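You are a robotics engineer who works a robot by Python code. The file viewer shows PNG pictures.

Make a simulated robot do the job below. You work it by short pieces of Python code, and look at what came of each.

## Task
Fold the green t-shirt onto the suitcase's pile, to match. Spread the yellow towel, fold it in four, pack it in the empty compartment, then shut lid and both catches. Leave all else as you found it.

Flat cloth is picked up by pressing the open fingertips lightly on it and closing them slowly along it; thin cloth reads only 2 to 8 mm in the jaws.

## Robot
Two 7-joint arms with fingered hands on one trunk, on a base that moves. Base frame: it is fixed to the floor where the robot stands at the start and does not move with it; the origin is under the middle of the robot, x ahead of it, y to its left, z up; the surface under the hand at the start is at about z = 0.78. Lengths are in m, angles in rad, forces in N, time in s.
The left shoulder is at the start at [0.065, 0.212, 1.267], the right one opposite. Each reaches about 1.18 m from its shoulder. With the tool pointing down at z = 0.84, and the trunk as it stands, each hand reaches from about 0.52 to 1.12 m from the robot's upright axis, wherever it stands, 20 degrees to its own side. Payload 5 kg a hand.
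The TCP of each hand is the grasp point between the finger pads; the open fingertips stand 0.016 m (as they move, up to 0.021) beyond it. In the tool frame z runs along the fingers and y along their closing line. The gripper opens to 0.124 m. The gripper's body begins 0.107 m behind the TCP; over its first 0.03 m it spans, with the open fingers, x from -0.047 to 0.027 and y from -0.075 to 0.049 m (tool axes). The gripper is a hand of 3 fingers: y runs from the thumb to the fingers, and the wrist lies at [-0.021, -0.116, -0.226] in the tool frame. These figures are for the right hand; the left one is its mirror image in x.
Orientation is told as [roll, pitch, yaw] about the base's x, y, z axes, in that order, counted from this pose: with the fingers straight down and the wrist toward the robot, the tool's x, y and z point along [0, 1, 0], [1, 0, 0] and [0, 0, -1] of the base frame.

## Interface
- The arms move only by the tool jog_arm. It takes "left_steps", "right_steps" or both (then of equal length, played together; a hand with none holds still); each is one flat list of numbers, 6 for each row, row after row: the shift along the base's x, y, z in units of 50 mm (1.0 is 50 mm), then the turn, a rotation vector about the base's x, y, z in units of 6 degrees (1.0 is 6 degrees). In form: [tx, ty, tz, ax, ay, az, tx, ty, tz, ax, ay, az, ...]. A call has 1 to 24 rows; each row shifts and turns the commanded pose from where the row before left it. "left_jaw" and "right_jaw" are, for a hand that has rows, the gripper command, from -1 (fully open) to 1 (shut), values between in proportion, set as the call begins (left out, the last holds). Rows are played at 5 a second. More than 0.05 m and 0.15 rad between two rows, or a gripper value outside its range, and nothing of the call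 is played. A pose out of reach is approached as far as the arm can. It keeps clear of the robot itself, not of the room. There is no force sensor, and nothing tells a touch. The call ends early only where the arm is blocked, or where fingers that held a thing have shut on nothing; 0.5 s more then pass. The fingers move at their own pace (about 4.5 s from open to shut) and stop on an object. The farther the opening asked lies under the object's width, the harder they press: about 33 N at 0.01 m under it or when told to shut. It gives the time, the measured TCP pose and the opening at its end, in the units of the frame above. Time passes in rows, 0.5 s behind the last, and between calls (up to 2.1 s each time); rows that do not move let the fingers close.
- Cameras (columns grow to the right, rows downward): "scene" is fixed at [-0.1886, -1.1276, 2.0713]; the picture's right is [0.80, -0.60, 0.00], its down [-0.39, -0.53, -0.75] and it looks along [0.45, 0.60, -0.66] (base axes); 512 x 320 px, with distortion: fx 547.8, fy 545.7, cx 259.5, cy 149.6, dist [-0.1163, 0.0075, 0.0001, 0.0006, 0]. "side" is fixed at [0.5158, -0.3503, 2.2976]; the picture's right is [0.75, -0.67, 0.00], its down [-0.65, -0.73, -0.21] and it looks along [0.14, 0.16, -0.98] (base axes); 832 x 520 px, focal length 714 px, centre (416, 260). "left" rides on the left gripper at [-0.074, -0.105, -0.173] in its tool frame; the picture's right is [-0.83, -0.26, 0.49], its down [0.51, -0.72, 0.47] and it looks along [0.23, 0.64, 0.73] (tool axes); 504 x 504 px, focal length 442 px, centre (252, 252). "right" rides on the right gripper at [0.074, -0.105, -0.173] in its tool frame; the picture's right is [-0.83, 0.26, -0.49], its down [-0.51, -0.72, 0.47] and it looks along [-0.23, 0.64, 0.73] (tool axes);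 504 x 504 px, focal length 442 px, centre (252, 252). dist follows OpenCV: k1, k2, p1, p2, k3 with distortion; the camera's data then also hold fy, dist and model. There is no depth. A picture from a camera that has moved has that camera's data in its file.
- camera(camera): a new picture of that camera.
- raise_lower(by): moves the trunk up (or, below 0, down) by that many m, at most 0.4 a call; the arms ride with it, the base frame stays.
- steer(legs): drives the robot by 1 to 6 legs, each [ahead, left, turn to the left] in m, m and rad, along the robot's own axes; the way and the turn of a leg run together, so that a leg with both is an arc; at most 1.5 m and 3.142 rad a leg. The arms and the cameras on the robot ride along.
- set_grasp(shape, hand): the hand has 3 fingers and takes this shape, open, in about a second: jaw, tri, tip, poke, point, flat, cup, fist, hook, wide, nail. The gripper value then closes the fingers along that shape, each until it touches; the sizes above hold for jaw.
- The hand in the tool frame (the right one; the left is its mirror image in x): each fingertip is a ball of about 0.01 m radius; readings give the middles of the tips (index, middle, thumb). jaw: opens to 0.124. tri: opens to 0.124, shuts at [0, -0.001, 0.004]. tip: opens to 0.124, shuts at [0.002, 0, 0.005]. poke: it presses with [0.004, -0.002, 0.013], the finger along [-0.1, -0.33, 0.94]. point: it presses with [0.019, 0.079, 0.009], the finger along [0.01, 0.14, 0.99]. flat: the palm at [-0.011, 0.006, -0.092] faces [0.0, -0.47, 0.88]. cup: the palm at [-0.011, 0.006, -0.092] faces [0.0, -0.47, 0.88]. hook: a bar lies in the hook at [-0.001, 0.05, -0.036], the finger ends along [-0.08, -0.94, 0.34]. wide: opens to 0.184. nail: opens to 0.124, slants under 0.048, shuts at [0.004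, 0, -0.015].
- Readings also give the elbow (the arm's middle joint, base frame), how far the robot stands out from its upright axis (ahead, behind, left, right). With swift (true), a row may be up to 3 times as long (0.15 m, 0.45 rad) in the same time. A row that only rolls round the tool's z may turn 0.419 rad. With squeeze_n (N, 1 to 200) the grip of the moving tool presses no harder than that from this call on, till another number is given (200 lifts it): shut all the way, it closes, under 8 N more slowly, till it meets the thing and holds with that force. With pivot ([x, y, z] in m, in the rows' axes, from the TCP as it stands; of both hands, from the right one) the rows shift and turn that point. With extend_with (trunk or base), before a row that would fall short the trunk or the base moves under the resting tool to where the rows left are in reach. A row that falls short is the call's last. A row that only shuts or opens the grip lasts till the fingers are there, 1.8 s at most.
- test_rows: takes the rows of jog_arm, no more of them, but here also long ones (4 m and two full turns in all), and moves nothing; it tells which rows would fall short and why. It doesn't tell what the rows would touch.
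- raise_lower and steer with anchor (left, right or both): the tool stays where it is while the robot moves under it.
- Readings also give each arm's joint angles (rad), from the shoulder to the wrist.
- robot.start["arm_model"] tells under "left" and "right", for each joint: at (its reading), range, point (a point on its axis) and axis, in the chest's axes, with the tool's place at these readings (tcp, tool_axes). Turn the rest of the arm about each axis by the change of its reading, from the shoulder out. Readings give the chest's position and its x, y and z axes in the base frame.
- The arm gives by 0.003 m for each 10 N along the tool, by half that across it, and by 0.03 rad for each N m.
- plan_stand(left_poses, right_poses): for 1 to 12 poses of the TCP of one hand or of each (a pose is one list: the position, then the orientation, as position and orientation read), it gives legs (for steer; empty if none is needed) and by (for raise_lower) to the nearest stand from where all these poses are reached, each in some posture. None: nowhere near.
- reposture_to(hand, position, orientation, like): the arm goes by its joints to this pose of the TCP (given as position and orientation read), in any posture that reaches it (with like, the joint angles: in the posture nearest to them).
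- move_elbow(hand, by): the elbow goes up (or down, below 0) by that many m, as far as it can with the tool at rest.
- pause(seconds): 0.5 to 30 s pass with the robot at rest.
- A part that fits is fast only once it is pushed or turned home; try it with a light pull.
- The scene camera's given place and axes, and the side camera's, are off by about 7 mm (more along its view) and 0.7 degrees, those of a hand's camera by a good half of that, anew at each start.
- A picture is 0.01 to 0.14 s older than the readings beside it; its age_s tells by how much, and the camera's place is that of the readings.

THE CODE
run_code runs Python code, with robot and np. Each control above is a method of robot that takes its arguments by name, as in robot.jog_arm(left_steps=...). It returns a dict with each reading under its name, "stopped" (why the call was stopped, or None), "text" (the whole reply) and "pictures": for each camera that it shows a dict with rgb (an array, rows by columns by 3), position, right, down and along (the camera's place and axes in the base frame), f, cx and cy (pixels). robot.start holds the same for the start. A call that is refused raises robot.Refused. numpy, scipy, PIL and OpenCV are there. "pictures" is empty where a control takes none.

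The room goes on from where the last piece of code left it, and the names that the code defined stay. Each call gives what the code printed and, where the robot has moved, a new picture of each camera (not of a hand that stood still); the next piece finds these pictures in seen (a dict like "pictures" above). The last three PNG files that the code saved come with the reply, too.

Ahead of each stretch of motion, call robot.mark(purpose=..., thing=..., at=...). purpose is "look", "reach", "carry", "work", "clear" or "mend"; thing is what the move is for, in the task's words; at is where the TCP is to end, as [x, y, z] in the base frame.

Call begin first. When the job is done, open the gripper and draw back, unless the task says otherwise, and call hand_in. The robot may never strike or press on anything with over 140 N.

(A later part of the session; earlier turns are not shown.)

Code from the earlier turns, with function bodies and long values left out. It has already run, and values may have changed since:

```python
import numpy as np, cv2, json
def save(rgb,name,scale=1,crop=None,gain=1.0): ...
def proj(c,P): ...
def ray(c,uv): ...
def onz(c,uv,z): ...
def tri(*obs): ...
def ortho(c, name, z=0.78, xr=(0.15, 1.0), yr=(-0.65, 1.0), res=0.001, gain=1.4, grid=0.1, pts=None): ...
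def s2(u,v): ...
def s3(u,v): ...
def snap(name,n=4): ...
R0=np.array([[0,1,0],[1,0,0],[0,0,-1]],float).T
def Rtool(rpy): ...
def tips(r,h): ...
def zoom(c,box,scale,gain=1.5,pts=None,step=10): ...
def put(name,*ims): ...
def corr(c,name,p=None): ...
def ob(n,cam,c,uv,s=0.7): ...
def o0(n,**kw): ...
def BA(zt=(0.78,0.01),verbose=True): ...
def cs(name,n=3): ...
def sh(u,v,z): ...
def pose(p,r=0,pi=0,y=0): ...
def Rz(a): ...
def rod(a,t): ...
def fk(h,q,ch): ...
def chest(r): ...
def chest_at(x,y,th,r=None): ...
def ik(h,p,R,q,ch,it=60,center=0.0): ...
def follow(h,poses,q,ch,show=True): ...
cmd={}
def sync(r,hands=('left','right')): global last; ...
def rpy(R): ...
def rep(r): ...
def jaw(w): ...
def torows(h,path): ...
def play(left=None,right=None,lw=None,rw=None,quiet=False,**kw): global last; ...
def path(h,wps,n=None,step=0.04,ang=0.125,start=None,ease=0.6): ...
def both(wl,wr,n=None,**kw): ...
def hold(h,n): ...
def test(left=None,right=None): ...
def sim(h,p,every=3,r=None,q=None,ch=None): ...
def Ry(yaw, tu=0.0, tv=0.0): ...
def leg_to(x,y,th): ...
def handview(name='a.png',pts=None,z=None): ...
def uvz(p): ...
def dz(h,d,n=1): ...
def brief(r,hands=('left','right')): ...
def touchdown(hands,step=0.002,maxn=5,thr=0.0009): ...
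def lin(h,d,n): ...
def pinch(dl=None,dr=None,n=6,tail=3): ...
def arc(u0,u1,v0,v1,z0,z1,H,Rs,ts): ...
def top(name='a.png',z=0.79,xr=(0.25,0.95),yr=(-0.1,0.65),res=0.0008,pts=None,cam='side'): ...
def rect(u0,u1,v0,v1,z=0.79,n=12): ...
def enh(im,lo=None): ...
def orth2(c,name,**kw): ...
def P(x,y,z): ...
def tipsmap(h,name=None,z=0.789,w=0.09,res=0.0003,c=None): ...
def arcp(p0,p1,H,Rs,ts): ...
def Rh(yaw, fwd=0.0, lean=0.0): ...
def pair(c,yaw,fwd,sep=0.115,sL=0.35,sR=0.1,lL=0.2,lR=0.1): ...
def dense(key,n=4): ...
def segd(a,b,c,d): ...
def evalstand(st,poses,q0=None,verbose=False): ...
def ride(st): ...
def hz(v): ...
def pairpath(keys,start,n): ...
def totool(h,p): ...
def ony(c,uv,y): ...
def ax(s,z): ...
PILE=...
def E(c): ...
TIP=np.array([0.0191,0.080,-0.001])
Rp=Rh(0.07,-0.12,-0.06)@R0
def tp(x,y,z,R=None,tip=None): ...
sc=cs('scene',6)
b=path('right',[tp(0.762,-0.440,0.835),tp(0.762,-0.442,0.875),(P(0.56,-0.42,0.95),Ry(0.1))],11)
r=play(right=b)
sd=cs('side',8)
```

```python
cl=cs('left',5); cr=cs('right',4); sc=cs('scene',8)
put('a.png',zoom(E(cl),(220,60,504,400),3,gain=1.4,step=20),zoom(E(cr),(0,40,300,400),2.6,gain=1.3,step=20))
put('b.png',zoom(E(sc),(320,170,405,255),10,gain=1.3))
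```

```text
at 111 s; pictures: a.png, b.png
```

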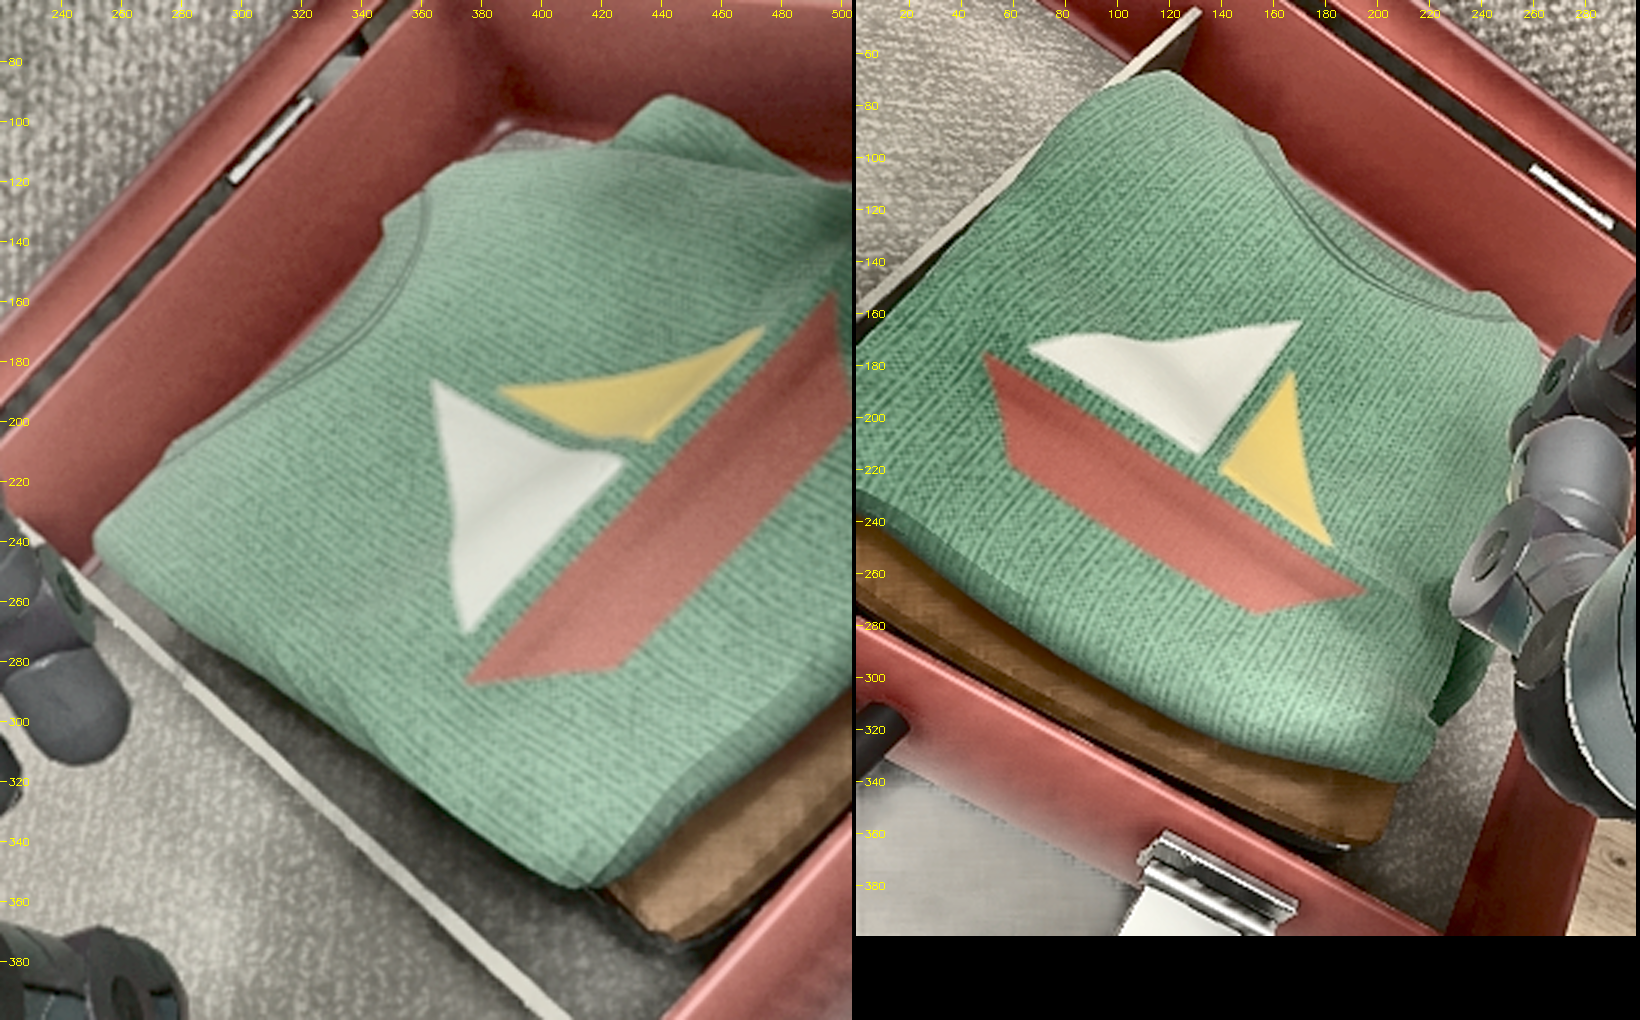

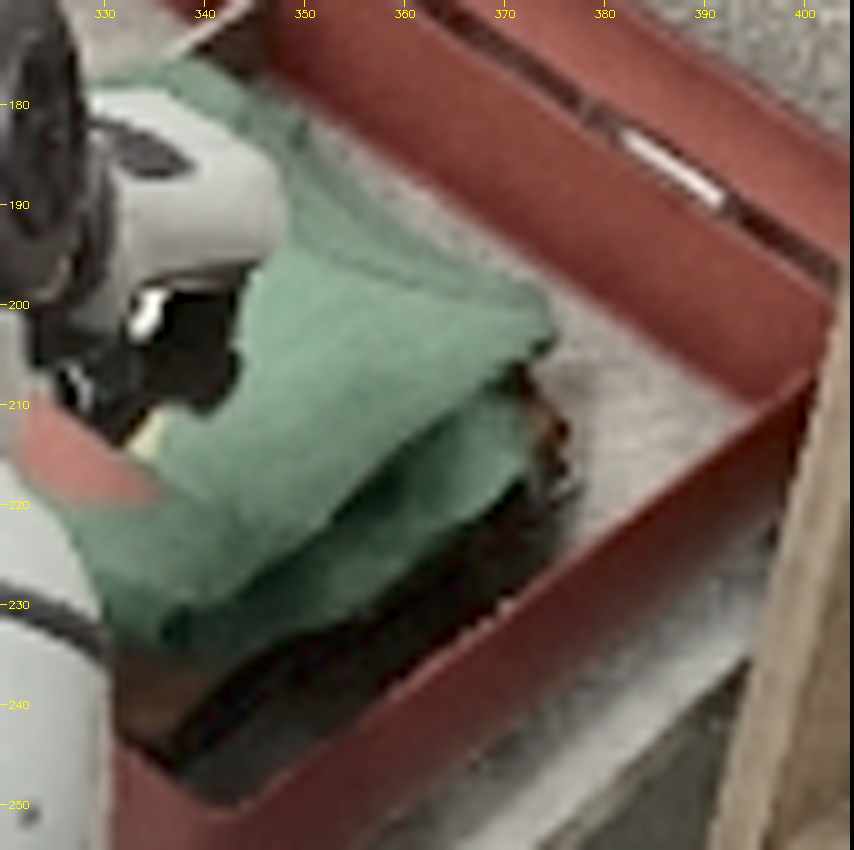

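```python
def uvs(x,y,z=0.835): return proj(sd,[x,y,z])[0]
print('sail tip',tri((cl,(364,186)),(cr,(170,163)),(sd,uvs(0.719,-0.324))))
print('sail L',tri((cl,(375,271)),(cr,(65,173)),(sd,uvs(0.6455,-0.2745))))
print('sail mid',tri((cl,(427,213)),(cr,(132,215)),(sd,uvs(0.647,-0.327))))
print('hull R',tri((cl,(496,157)),(cr,(196,267)),(sd,uvs(0.645,-0.384))))
print('L shoulder',tri((cl,(251,239)),(cr,(120,67)),(sd,uvs(0.796,-0.229))))
print('bulge tip',tri((cl,(442,92)),(sc,(371.5,217.5)),(sd,uvs(0.746,-0.436))))
print('L fold corner',tri((cl,(410,355)),(sd,uvs(0.595,-0.249))))
print('pile FL',tri((cl,(440,371)),(sd,uvs(0.583,-0.261))))
print('pile FR',tri((cr,(200,361)),(sc,(336,243))))
print('fold R corner',tri((cr,(212,337)),(sc,(336,235))))
```

```text
sail tip (array([ 0.7135, -0.3252,  0.8626]), [0.0033538041519738664, 0.003697449760860916, 0.0017305363641350571])
sail L (array([ 0.6411, -0.277 ,  0.8671]), [0.0029722336228283804, 0.0034914396496596215, 0.0017210058864592834])
sail mid (array([ 0.6426, -0.3284,  0.8702]), [0.002992902459376188, 0.0036157842827890057, 0.0014615823583503267])
hull R (array([ 0.6403, -0.3853,  0.8662]), [0.002961181351315769, 0.003673036943736343, 0.0027126068443882006])
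L shoulder (array([ 0.7935, -0.231 ,  0.8439]), [0.002924881609235131, 0.002181454065276529, 0.0015177506939669419])
bulge tip (array([ 0.7417, -0.4365,  0.8513]), [0.0026665777805148713, 0.003660094724043865, 0.002233451637130925])
L fold corner (array([ 0.5933, -0.2528,  0.8516]), [0.002756569376804877, 0.0027565693768049518])
pile FL (array([ 0.5829, -0.2614,  0.832 ]), [0.0006382994552320829, 0.0006382994552320393])
pile FR (array([ 0.601 , -0.4301,  0.8219]), [0.001977531944845172, 0.0019775319448454933])
fold R corner (array([ 0.6059, -0.423 ,  0.8495]), [0.00040379287697756656, 0.00040379287697787025])
at 111 s; pictures: none, as the robot has not moved
```

```python
robot.mark(purpose='mend',thing='green t-shirt',at=[0.745,-0.243,0.855])
RLs=Ry(0.2)
a,b=both([(P(0.735,-0.203,0.90),RLs),(P(0.745,-0.208,0.853),RLs)],[tp(0.725,-0.449,0.90),tp(0.733,-0.452,0.868),tp(0.733,-0.452,0.835)],n=11)
a+=path('left',[(P(0.747,-0.243,0.853),RLs)],7,start=a[-1]); b+=path('right',[tp(0.732,-0.437,0.838),tp(0.731,-0.422,0.848)],7,start=b[-1])
sim('left',a); sim('right',b)
r=play(a,b,lw=0.05)
sd=cs('side',6); _=ortho(E(sd),'a.png',z=0.845,xr=(0.5,0.92),yr=(-0.55,-0.15),res=0.0005,grid=0.05,pts=PILE,gain=1.2)
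```

```text
left maxerr 0.0002 minmarg 0.28 min elbow z 0.98 end q [ 1.36 -0.12 -1.05  1.23  0.19 -1.48  1.02] elb [0.33 0.07 1.  ]
right maxerr 0.0001 minmarg 0.28 min elbow z 0.97 end q [ 0.66  0.86 -0.13  1.92  0.65 -1.47  0.45] elb [ 0.2  -0.67  0.97]
t 115.5 stopped None base [-0.089, -0.1457, 0.208] chest z 1.2761
  left [0.7477, -0.2437, 0.8526] [0.002, -0.002, 0.199] w 0.0483 d [ 0.0007 -0.0007 -0.0004] tipz [0.8475 0.8476 0.8485] elb [0.36 0.11 1.06] q [ 1.54 -0.05 -1.33  1.23  0.44 -1.41  1.22]
  right [0.6533, -0.4469, 0.8574] [-0.061, 0.118, 0.072] w 0.0 d [ 0.0002 -0.0003 -0.0003] tipz [0.8472 0.9281 0.8834] elb [ 0.2  -0.67  0.97] q [ 0.66  0.86 -0.13  1.92  0.65 -1.46  0.45]
at 116 s; pictures: scene, right, left, side, a.png
```

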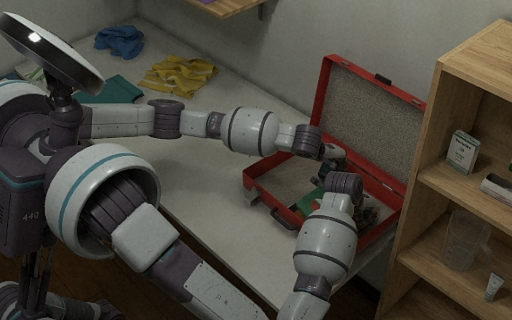

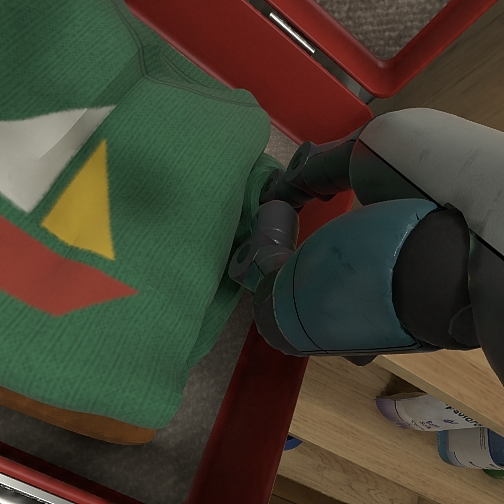

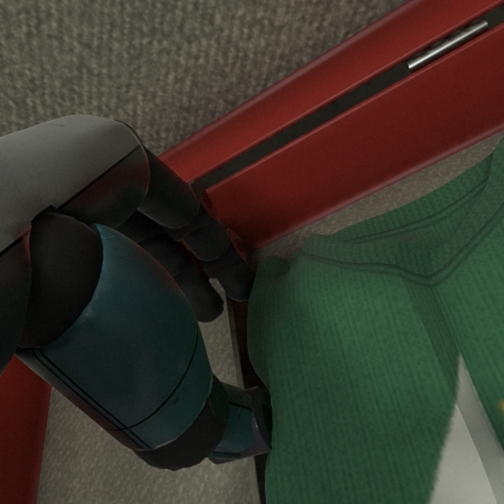

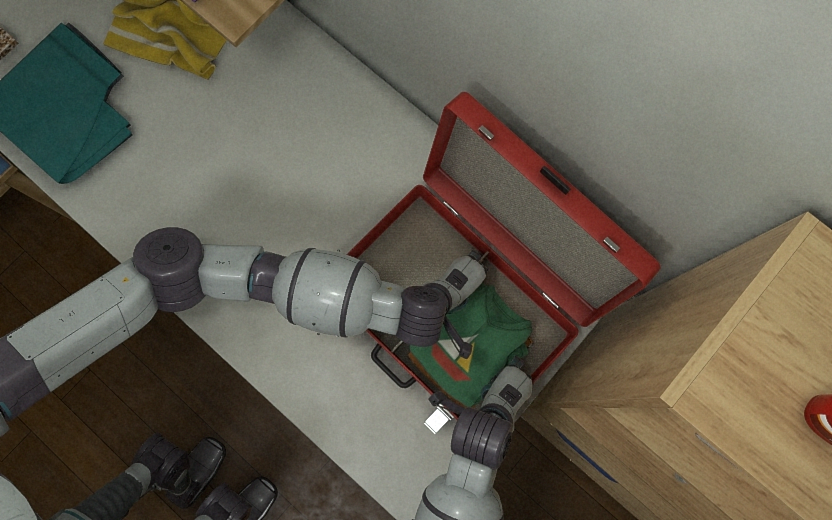

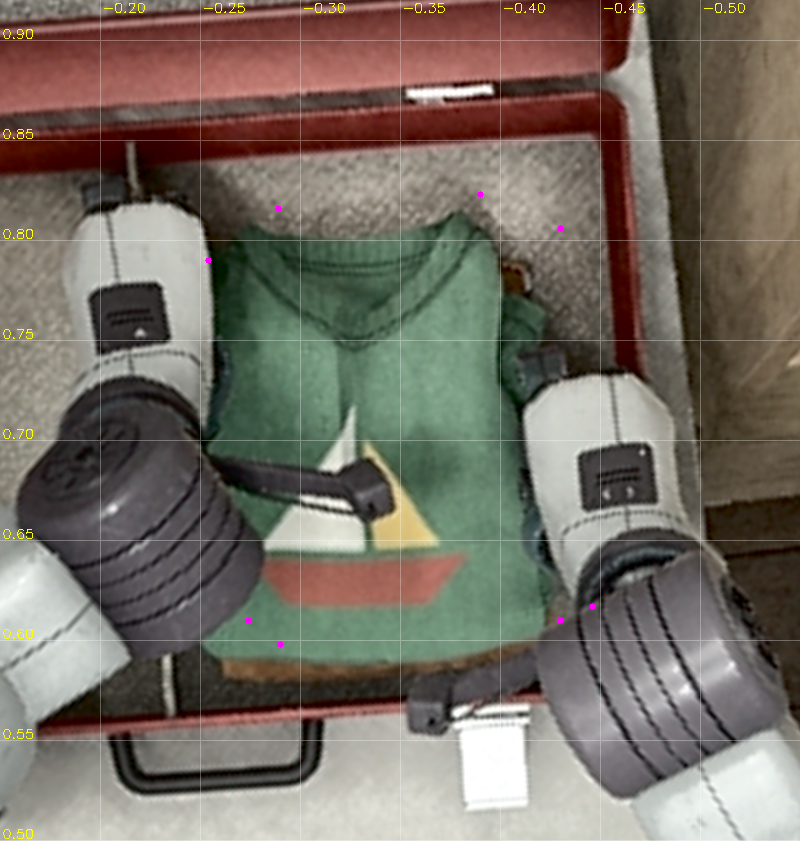

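```python
robot.mark(purpose='clear',thing='green t-shirt',at=[0.58,-0.10,0.96])
a,b=both([(P(0.745,-0.232,0.865),RLs),(P(0.73,-0.21,0.91),RLs),(P(0.58,-0.10,0.96),Ry(0.1))],[tp(0.731,-0.428,0.862),tp(0.725,-0.432,0.90),(P(0.52,-0.40,0.96),Ry(0.2))],n=12)
r=play(a,b,lw=0.05)
sd=cs('side',8); _=ortho(E(sd),'a.png',z=0.845,xr=(0.5,0.92),yr=(-0.55,-0.15),res=0.0005,grid=0.05,pts=PILE,gain=1.2)
```

```text
t 118.4 stopped None base [-0.089, -0.1457, 0.208] chest z 1.276
  left [0.5798, -0.0997, 0.9595] [0.0, -0.004, 0.1] w 0.0483 d [-0.0002  0.0003 -0.0005] tipz [0.9544 0.9545 0.9554] elb [0.31 0.32 1.09] q [ 1.59  0.4  -1.31  1.98  0.62 -1.65  1.29]
  right [0.52, -0.4003, 0.9599] [-0.002, 0.0, 0.202] w 0.0 d [ 0.     -0.0003 -0.0001] tipz [0.9599 1.0293 0.992 ] elb [ 0.12 -0.71  0.98] q [ 0.38  0.93  0.16  2.37  0.79 -1.53  0.53]
at 118 s; pictures: scene, right, left, side, a.png
```

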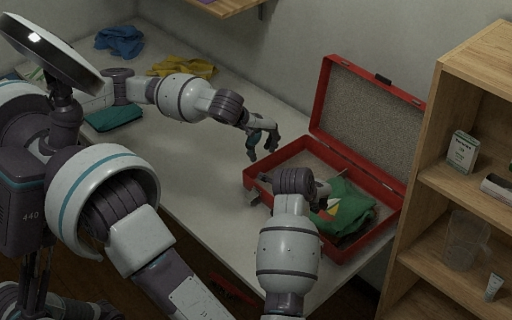

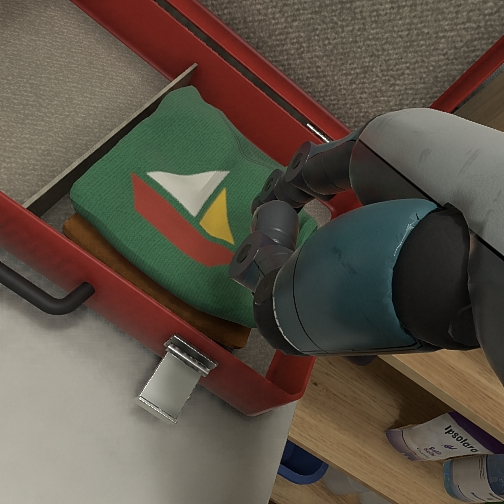

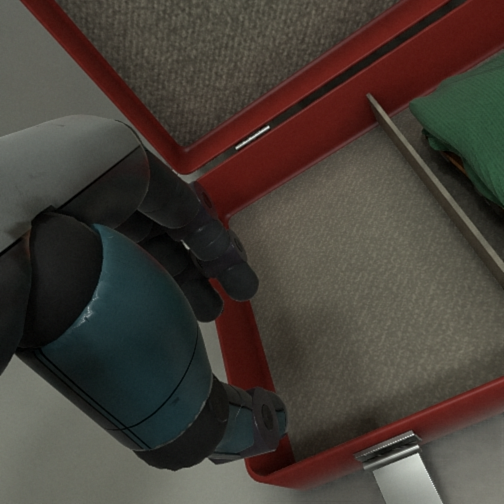

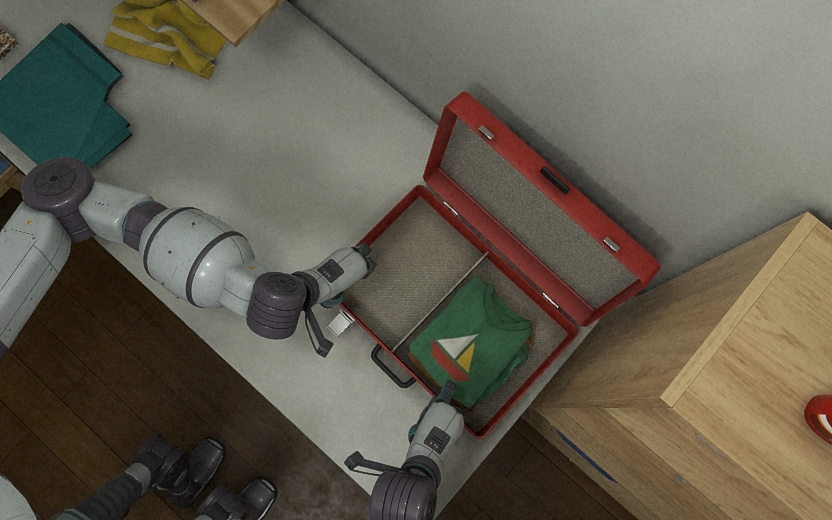

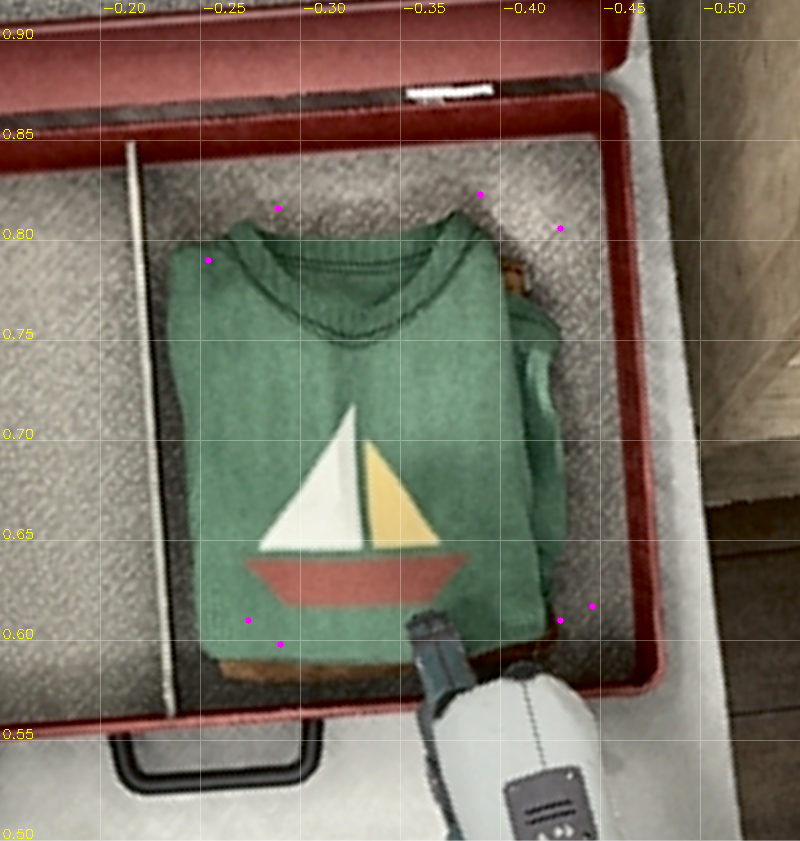

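```python
robot.mark(purpose='reach',thing='yellow towel',at=[0.6,0.6,0.85])
r=robot.set_grasp(shape='jaw',hand='right'); last=r
r=robot.steer(legs=[leg_to(-0.12,0.42,0.116)]); sync(r); rep(r)
sd=cs('side',8); sc=cs('scene',10); cl=cs('left',4); cr=cs('right',4)
put('a.png',zoom(sc,(125,40,230,110),8,gain=1.5),zoom(sd,(90,0,240,95),5,gain=1.5))
```

```text
t 125.0 stopped None base [-0.1164, 0.4248, 0.11] chest z 1.2759
  left [0.5516, 0.4046, 0.9597] [0.002, 0.0, 0.003] w 0.0483 d [0. 0. 0.] tipz [0.9545 0.9546 0.9557] elb [0.32 0.84 1.1 ] q [ 1.59  0.4  -1.31  1.98  0.62 -1.65  1.29]
  right [0.4628, 0.1112, 0.9597] [0.0, 0.002, 0.105] w 0.1144 d [0. 0. 0.] tipz [0.9556 0.9544 0.9576] elb [ 0.03 -0.16  0.98] q [ 0.39  0.93  0.16  2.37  0.79 -1.53  0.53]
at 128 s; pictures: scene, right, left, side, a.png
```

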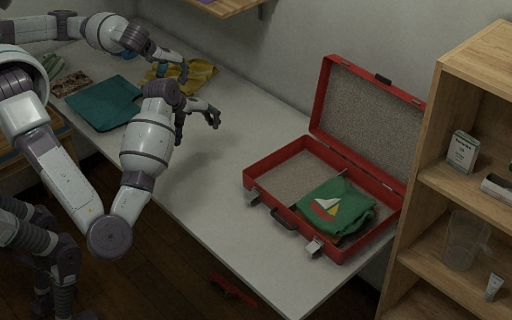

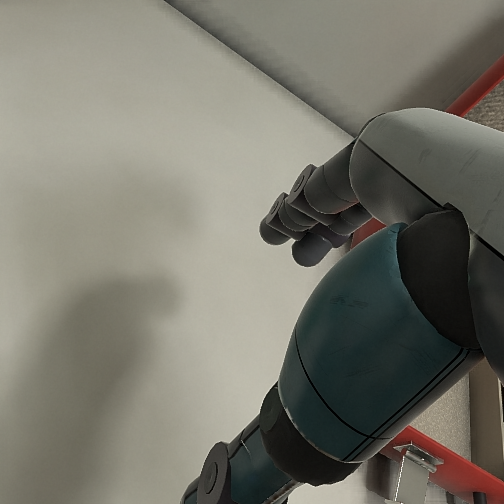

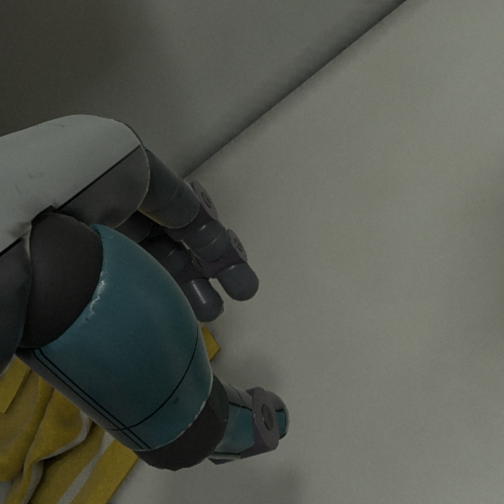

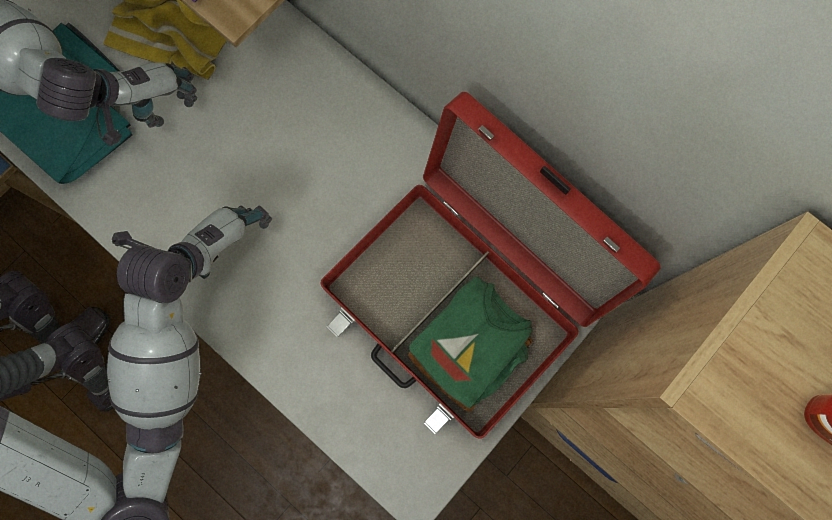

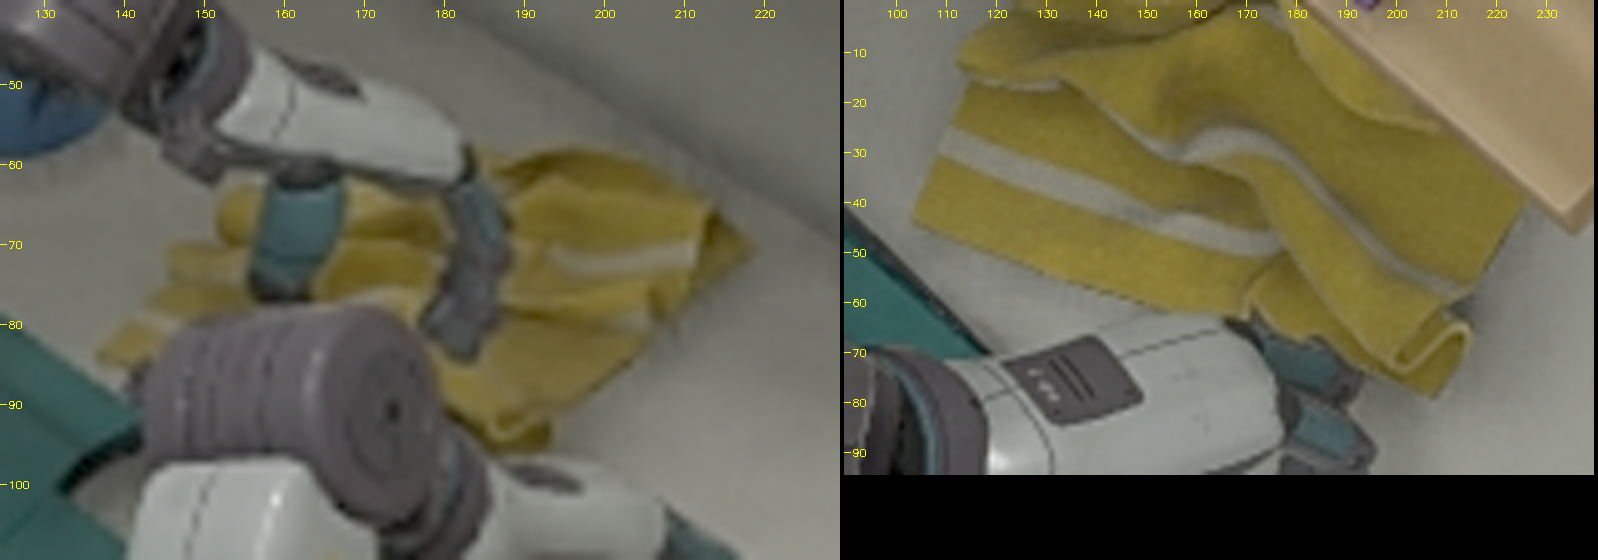

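```python
cA=onz(sd,(103.5,43.5),0.788); cB=onz(sd,(208,79),0.788); print(cA,cB,np.linalg.norm(cA-cB))
e=hz(cB-cA); nrm=np.array([-e[1],e[0],0]); YW=np.arctan2(nrm[1],nrm[0]); print(YW)
gA=cA+0.03*e+0.0*nrm; gB=cB-0.03*e+0.0*nrm
a,b=both([(P(gA[0]-0.01,gA[1]-0.06,0.93),Ry(0.3)),(P(gA[0],gA[1],0.885),Ry(YW-0.05))],[(P(gB[0]-0.06,gB[1]-0.14,0.93),Ry(0.4)),(P(gB[0],gB[1],0.885),Ry(YW))],n=16)
print(evalstand(last['robot x, y, heading'],list(zip(a,b))))
t=robot.test_rows(left_steps=torows('left',a),right_steps=torows('right',b))['text']; print(t)
if t.startswith('every row'):
    r=play(a,b,lw=0.032,rw=0.04)
    cl=cs('left',4); cr=cs('right',4)
    put('a.png',zoom(cl,(0,0,504,504),1.6,step=50,gain=1.8),zoom(cr,(0,0,504,504),1.6,step=50,gain=1.8))
```

```text
[0.5406 0.738  0.788 ] [0.664 0.509 0.788] 0.26017165240867435
0.4942787468983722
(np.float64(0.0002), np.float64(0.16), np.float64(0.93), np.float64(0.25))
every row is in reach
left fingertips at the last pose, as now bent (base frame): [[0.589, 0.719, 0.88], [0.579, 0.74, 0.88], [0.523, 0.697, 0.881]]
right fingertips at the last pose, as now bent (base frame): [[0.708, 0.577, 0.881], [0.72, 0.556, 0.88], [0.586, 0.502, 0.883]]
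t 134.4 stopped None base [-0.1164, 0.425, 0.11] chest z 1.2757
  left [0.5548, 0.712, 0.8847] [0.002, -0.002, 0.443] w 0.0308 d [-0.      0.0004 -0.0003] tipz [0.8795 0.88   0.882 ] elb [0.16 1.02 1.1 ] q [ 1.42  0.89 -1.22  2.04  0.57 -1.52  1.41]
  right [0.6492, 0.5359, 0.8857] [-0.002, 0.0, 0.49] w 0.0381 d [-0.0006  0.0005  0.0007] tipz [0.8814 0.8812 0.882 ] elb [0.3  0.15 0.93] q [ 1.13  0.28 -0.7   1.72  0.44 -1.46  0.4 ]
at 134 s; pictures: scene, right, left, side, a.png
```

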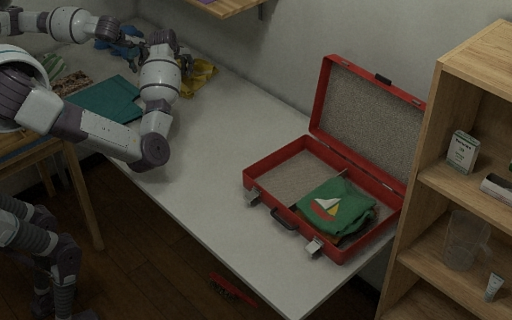

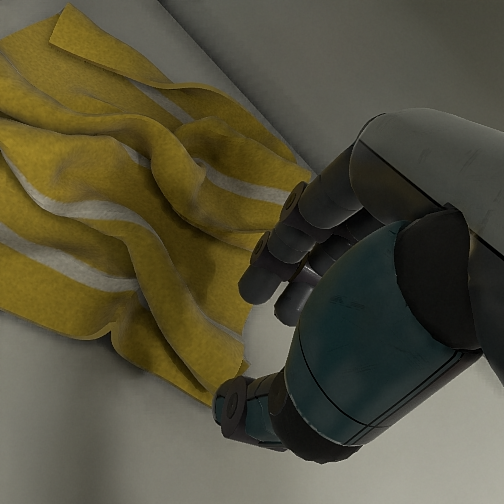

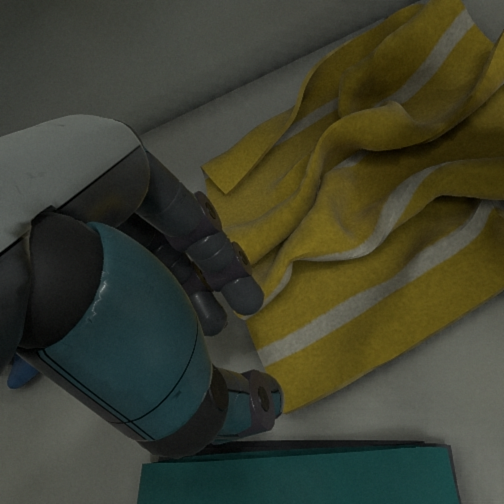

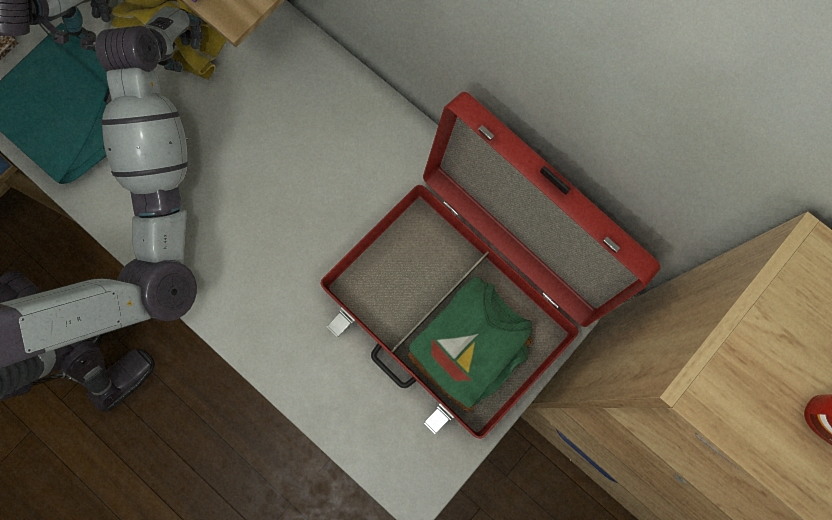

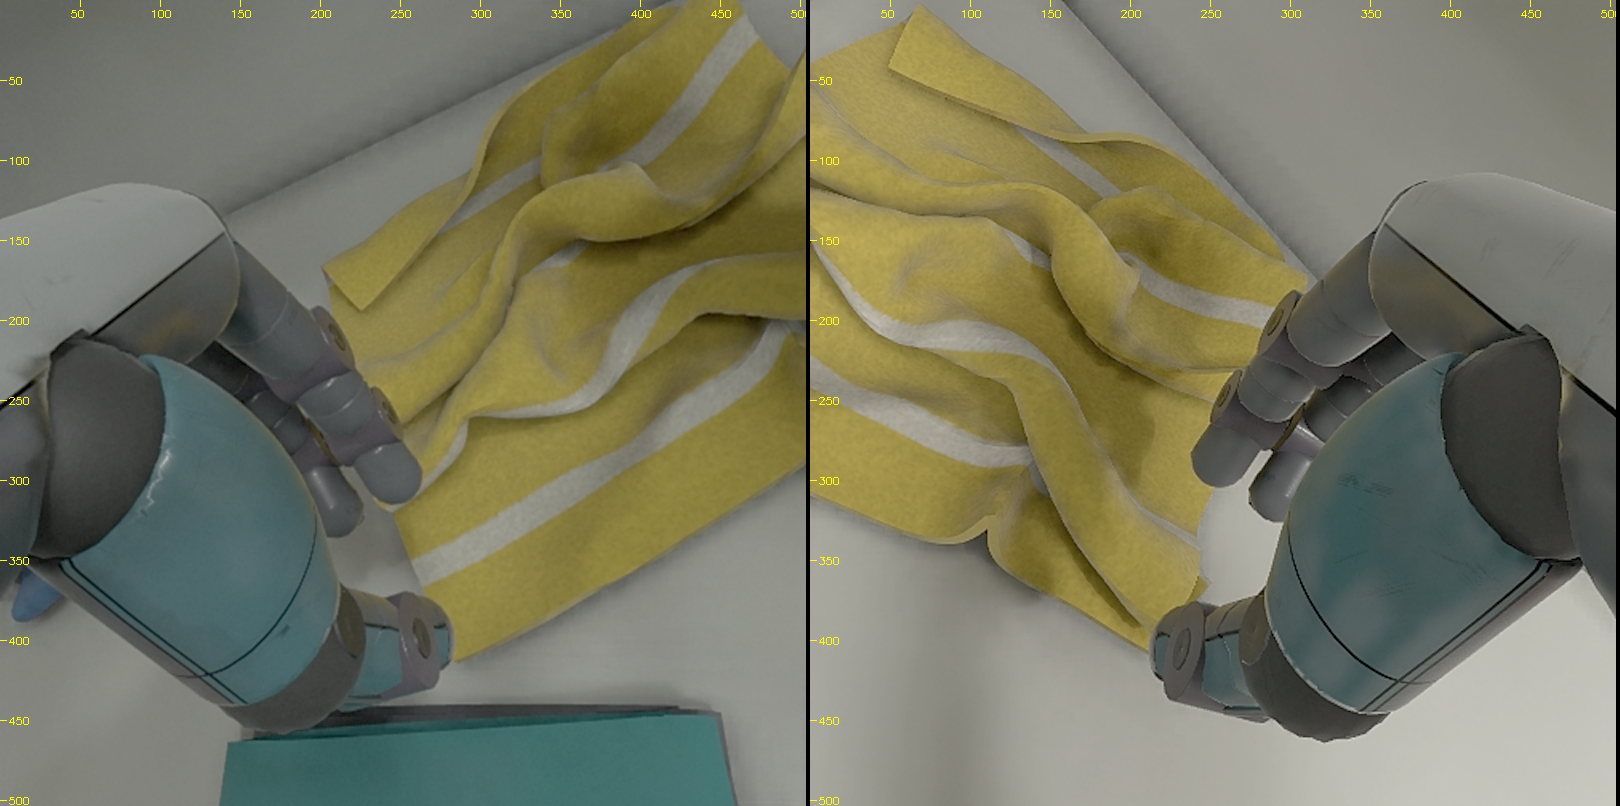

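```python
sd=cs('side',8)
def orthR(c,origin,yaw,z,ar,br,res=0.0003,gain=1.8,grid=0.02,pts=None):
    # picture: up = along yaw (a), left = b
    n=np.array([np.cos(yaw),np.sin(yaw),0]); m=np.array([-np.sin(yaw),np.cos(yaw),0]); o=np.array([origin[0],origin[1],z])
    A,B=np.meshgrid(np.arange(ar[1],ar[0],-res),np.arange(br[1],br[0],-res),indexing='ij')
    uv=proj(c,o+A.reshape(-1,1)*n+B.reshape(-1,1)*m).reshape(A.shape+(2,)).astype(np.float32)
    im=cv2.remap(c['rgb'],uv[...,0],uv[...,1],cv2.INTER_CUBIC); im=np.clip(255*(im/255.)**(1/gain),0,255).astype(np.uint8).copy(); ov=im.copy()
    for x in np.arange(np.ceil(ar[0]/grid)*grid,ar[1],grid):
        q=int(round((ar[1]-x)/res)); cv2.line(ov,(0,q),(im.shape[1],q),(255,255,255),1)
        for I in(im,ov): cv2.putText(I,'%.2f'%x,(2,q-2),0,0.4,(255,0,0),1)
    for y in np.arange(np.ceil(br[0]/grid)*grid,br[1],grid):
        q=int(round((br[1]-y)/res)); cv2.line(ov,(q,0),(q,im.shape[0]),(255,255,255),1)
        for I in(im,ov): cv2.putText(I,'%.2f'%y,(q+2,12),0,0.4,(255,0,0),1)
    im=cv2.addWeighted(im,0.7,ov,0.3,0)
    if pts is not None:
        for p in pts:
            d=np.array([p[0],p[1],z])-o; cv2.circle(im,(int(round((br[1]-d@m)/res)),int(round((ar[1]-d@n)/res))),3,(255,0,255),-1)
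    return im
put('a.png',orthR(cl,cB,YW,0.789,(-0.06,0.2),(0.08,0.32),pts=[cA]),orthR(cr,cB,YW,0.789,(-0.06,0.2),(-0.04,0.2),pts=[cB]))
print('far L corner',tri((cl,(225,193)),(cr,(49,41))),tri((cl,(202,167)),(cr,(70,4))))
```

```text
far L corner (array([0.6987, 0.7828, 0.8329]), [0.00010647888173541929, 0.00010647888173536673]) (array([0.7292, 0.8082, 0.8393]), [0.0010174646284273176, 0.001017464628427209])
at 134 s; pictures: a.png
```

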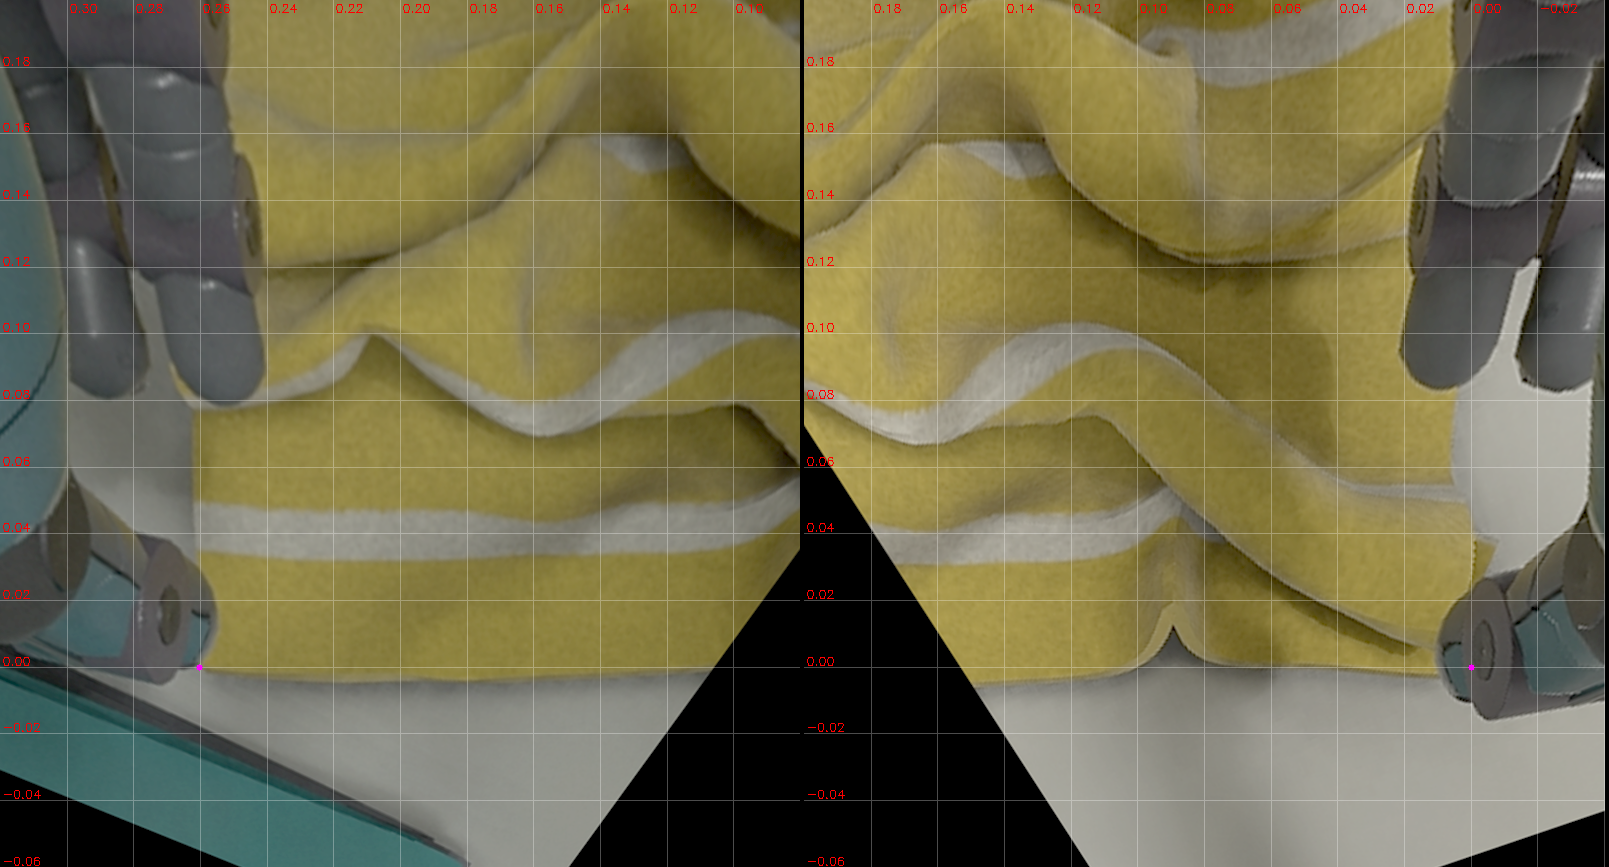

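```python
mB=np.array([-np.sin(YW),np.cos(YW),0])
def tw(a,b,z): p=cB+a*nrm+b*mB; p[2]=z; return p
RL=Ry(YW-0.06); RR_=Ry(YW-0.4,0.0)@rod(np.array([1.,0,0]),0.0)
idx=np.array([0.0076,0.0297,0.0046])
pR=tw(0.017,0.070,0.799)-RR_@idx
print(pR, tw(0.017,0.070,0.799)-RR_@idx+RR_@np.array([-0.015,0.0295,0.0047]))
robot.mark(purpose='reach',thing='yellow towel',at=pR.tolist())
a,b=both([(tw(0.017,0.234,0.83),RL),(tw(0.017,0.234,0.806),RL)],[(pR-0.008*nrm+[0,0,0.025],RR_),(P(pR[0],pR[1],0.806),RR_)],n=8)
r=play(a,b,quiet=True); brief(r)
r=touchdown(['left','right'],step=0.0025,maxn=4,thr=0.0011)
put('a.png',orthR(cs('left',2),cB,YW,0.789,(-0.06,0.12),(0.12,0.32),pts=tips(r,'left')),orthR(cs('right',2),cB,YW,0.789,(-0.06,0.12),(-0.04,0.16),pts=tips(r,'right')))
```

```text
[0.6169 0.5683 0.8036] [0.6477 0.5562 0.7989]
l cmdz 0.8060 d [ 1.1  6.4 -3. ] ori [-23.  12.   7.] tips [3.8 3.9 2.6] | r cmdz 0.8060 d [-2.4  0.6 13.4] ori [125.   0.  70.] tips [4.3 4.5 3.7]
l cmdz 0.8035 d [ 0.9  6.4 -0.8] ori [-21.   8.   8.] tips [3.8 3.9 2.6] | r cmdz 0.8035 d [-3.4  0.6 14.5] ori [129.  -1.  71.] tips [4.3 4.5 3.7]
left touch at 0.8035 0.0022 0.0
l cmdz 0.8035 d [ 0.7  6.2 -0.7] ori [-13.   7.   9.] tips [4.4 5.  2.6] | r cmdz 0.8010 d [-3.1  0.3 16. ] ori [134.  -2.  73.] tips [4.3 4.5 3.7]
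right touch at 0.801 0.0026 0.0
at 138 s; pictures: scene, right, left, side, a.png
```

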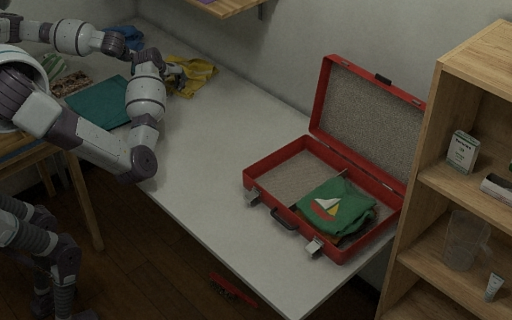

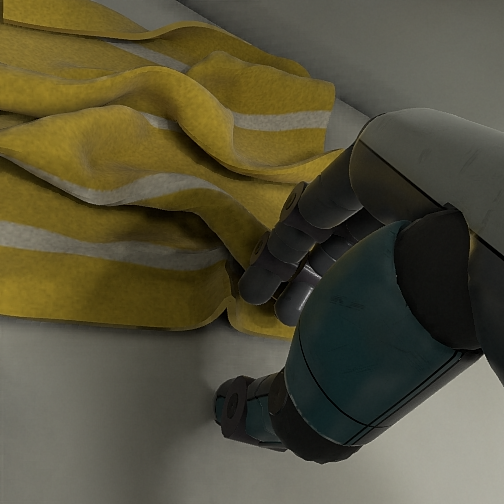

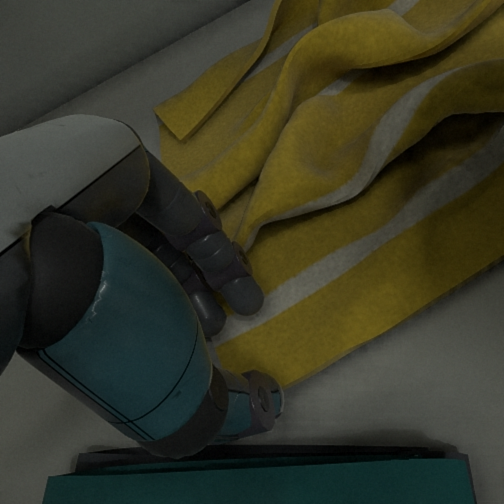

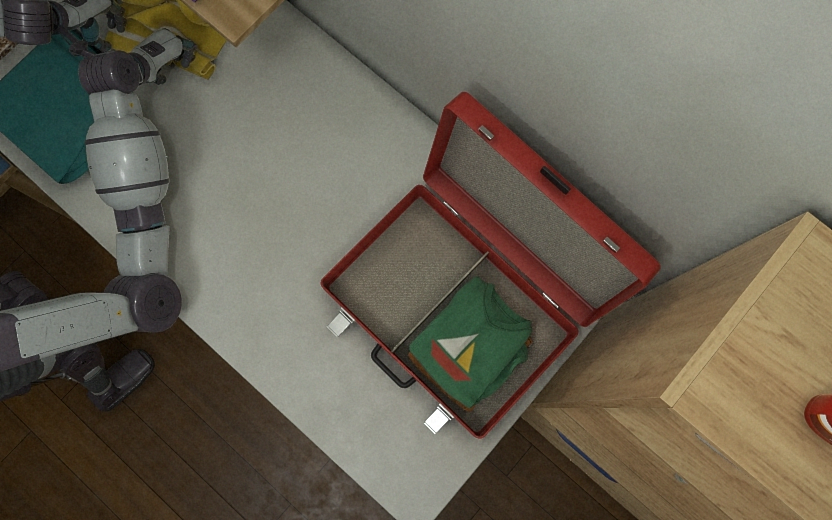

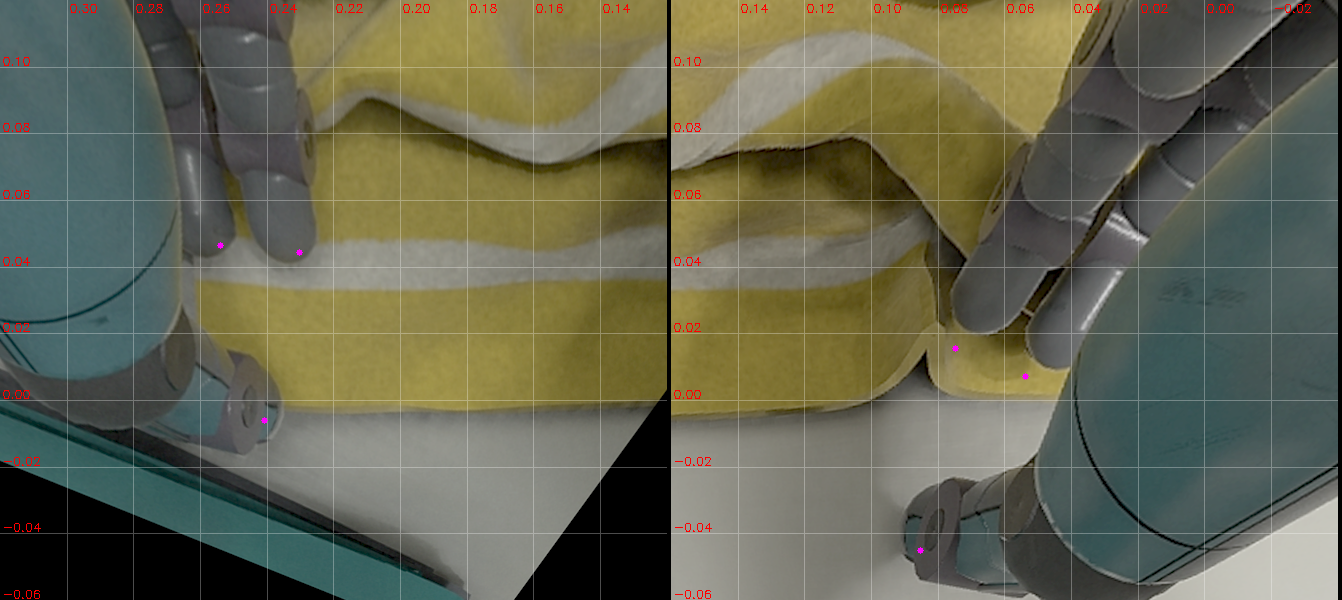

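```python
CAMT={'left':np.array([-0.074,-0.105,-0.173]),'right':np.array([0.074,-0.105,-0.173])}
WRT={'left':np.array([0.021,-0.116,-0.226]),'right':np.array([-0.021,-0.116,-0.226])}
def camgap(a,b):
    out=[]
    for (p,R),(q,Q) in zip(a,b):
        A=[(p+R@CAMT['left'],p+R@WRT['left']),(p+R@WRT['left'],p+R@[0,0,-0.1])]; B=[(q+Q@CAMT['right'],q+Q@WRT['right']),(q+Q@WRT['right'],q+Q@[0,0,-0.1])]
        out.append(min(segd(*A[0],*B[0])-0.035,segd(*A[0],*B[1])-0.06,segd(*A[1],*B[0])-0.06,segd(*A[1],*B[1])-0.11))
    return np.round(out,3)
print('now',camgap([cmd['left']],[cmd['right']]))
robot.mark(purpose='mend',thing='yellow towel',at=pR.tolist())
RL=Rh(YW,0,-0.16)@Rz(-0.3)@R0; RR_=Ry(YW-0.25)
pR=tw(0.017,0.070,0.799)-RR_@idx
a,b=both([(tw(0.017,0.24,0.822),RL)],[(P(pR[0],pR[1],0.817),RR_)],n=5)
print(camgap(a,b))
r=play(a,b); brief(r)
```

```text
now [-0.027]
[-0.028 -0.019 -0.     0.016  0.027]
t 140.3 stopped None base [-0.1164, 0.4251, 0.11] chest z 1.2764
  left [0.5646, 0.7289, 0.8212] [-0.15, -0.049, 0.203] w 0.0322 d [-0.0005  0.0006 -0.0008] tipz [0.8188 0.8149 0.8173] elb [0.11 1.05 1.1 ] q [ 1.32  1.   -1.25  1.97  0.55 -1.03  1.26]
  right [0.618, 0.5648, 0.8176] [0.0, -0.004, 0.242] w 0.0381 d [-0.0008  0.0007  0.0006] tipz [0.8134 0.8132 0.8138] elb [0.28 0.17 0.9 ] q [ 1.06  0.24 -0.82  1.72  0.21 -1.48  0.72]
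l cmdz 0.8220 d [-0.5  0.6 -0.8] ori [ 3. -1.  5.] tips [5.1 5.3 2.6] | r cmdz 0.8170 d [-0.8  0.7  0.6] ori [ 1. -4. -2.] tips [4.3 4.5 3.7]
at 140 s; pictures: scene, right, left, side
```

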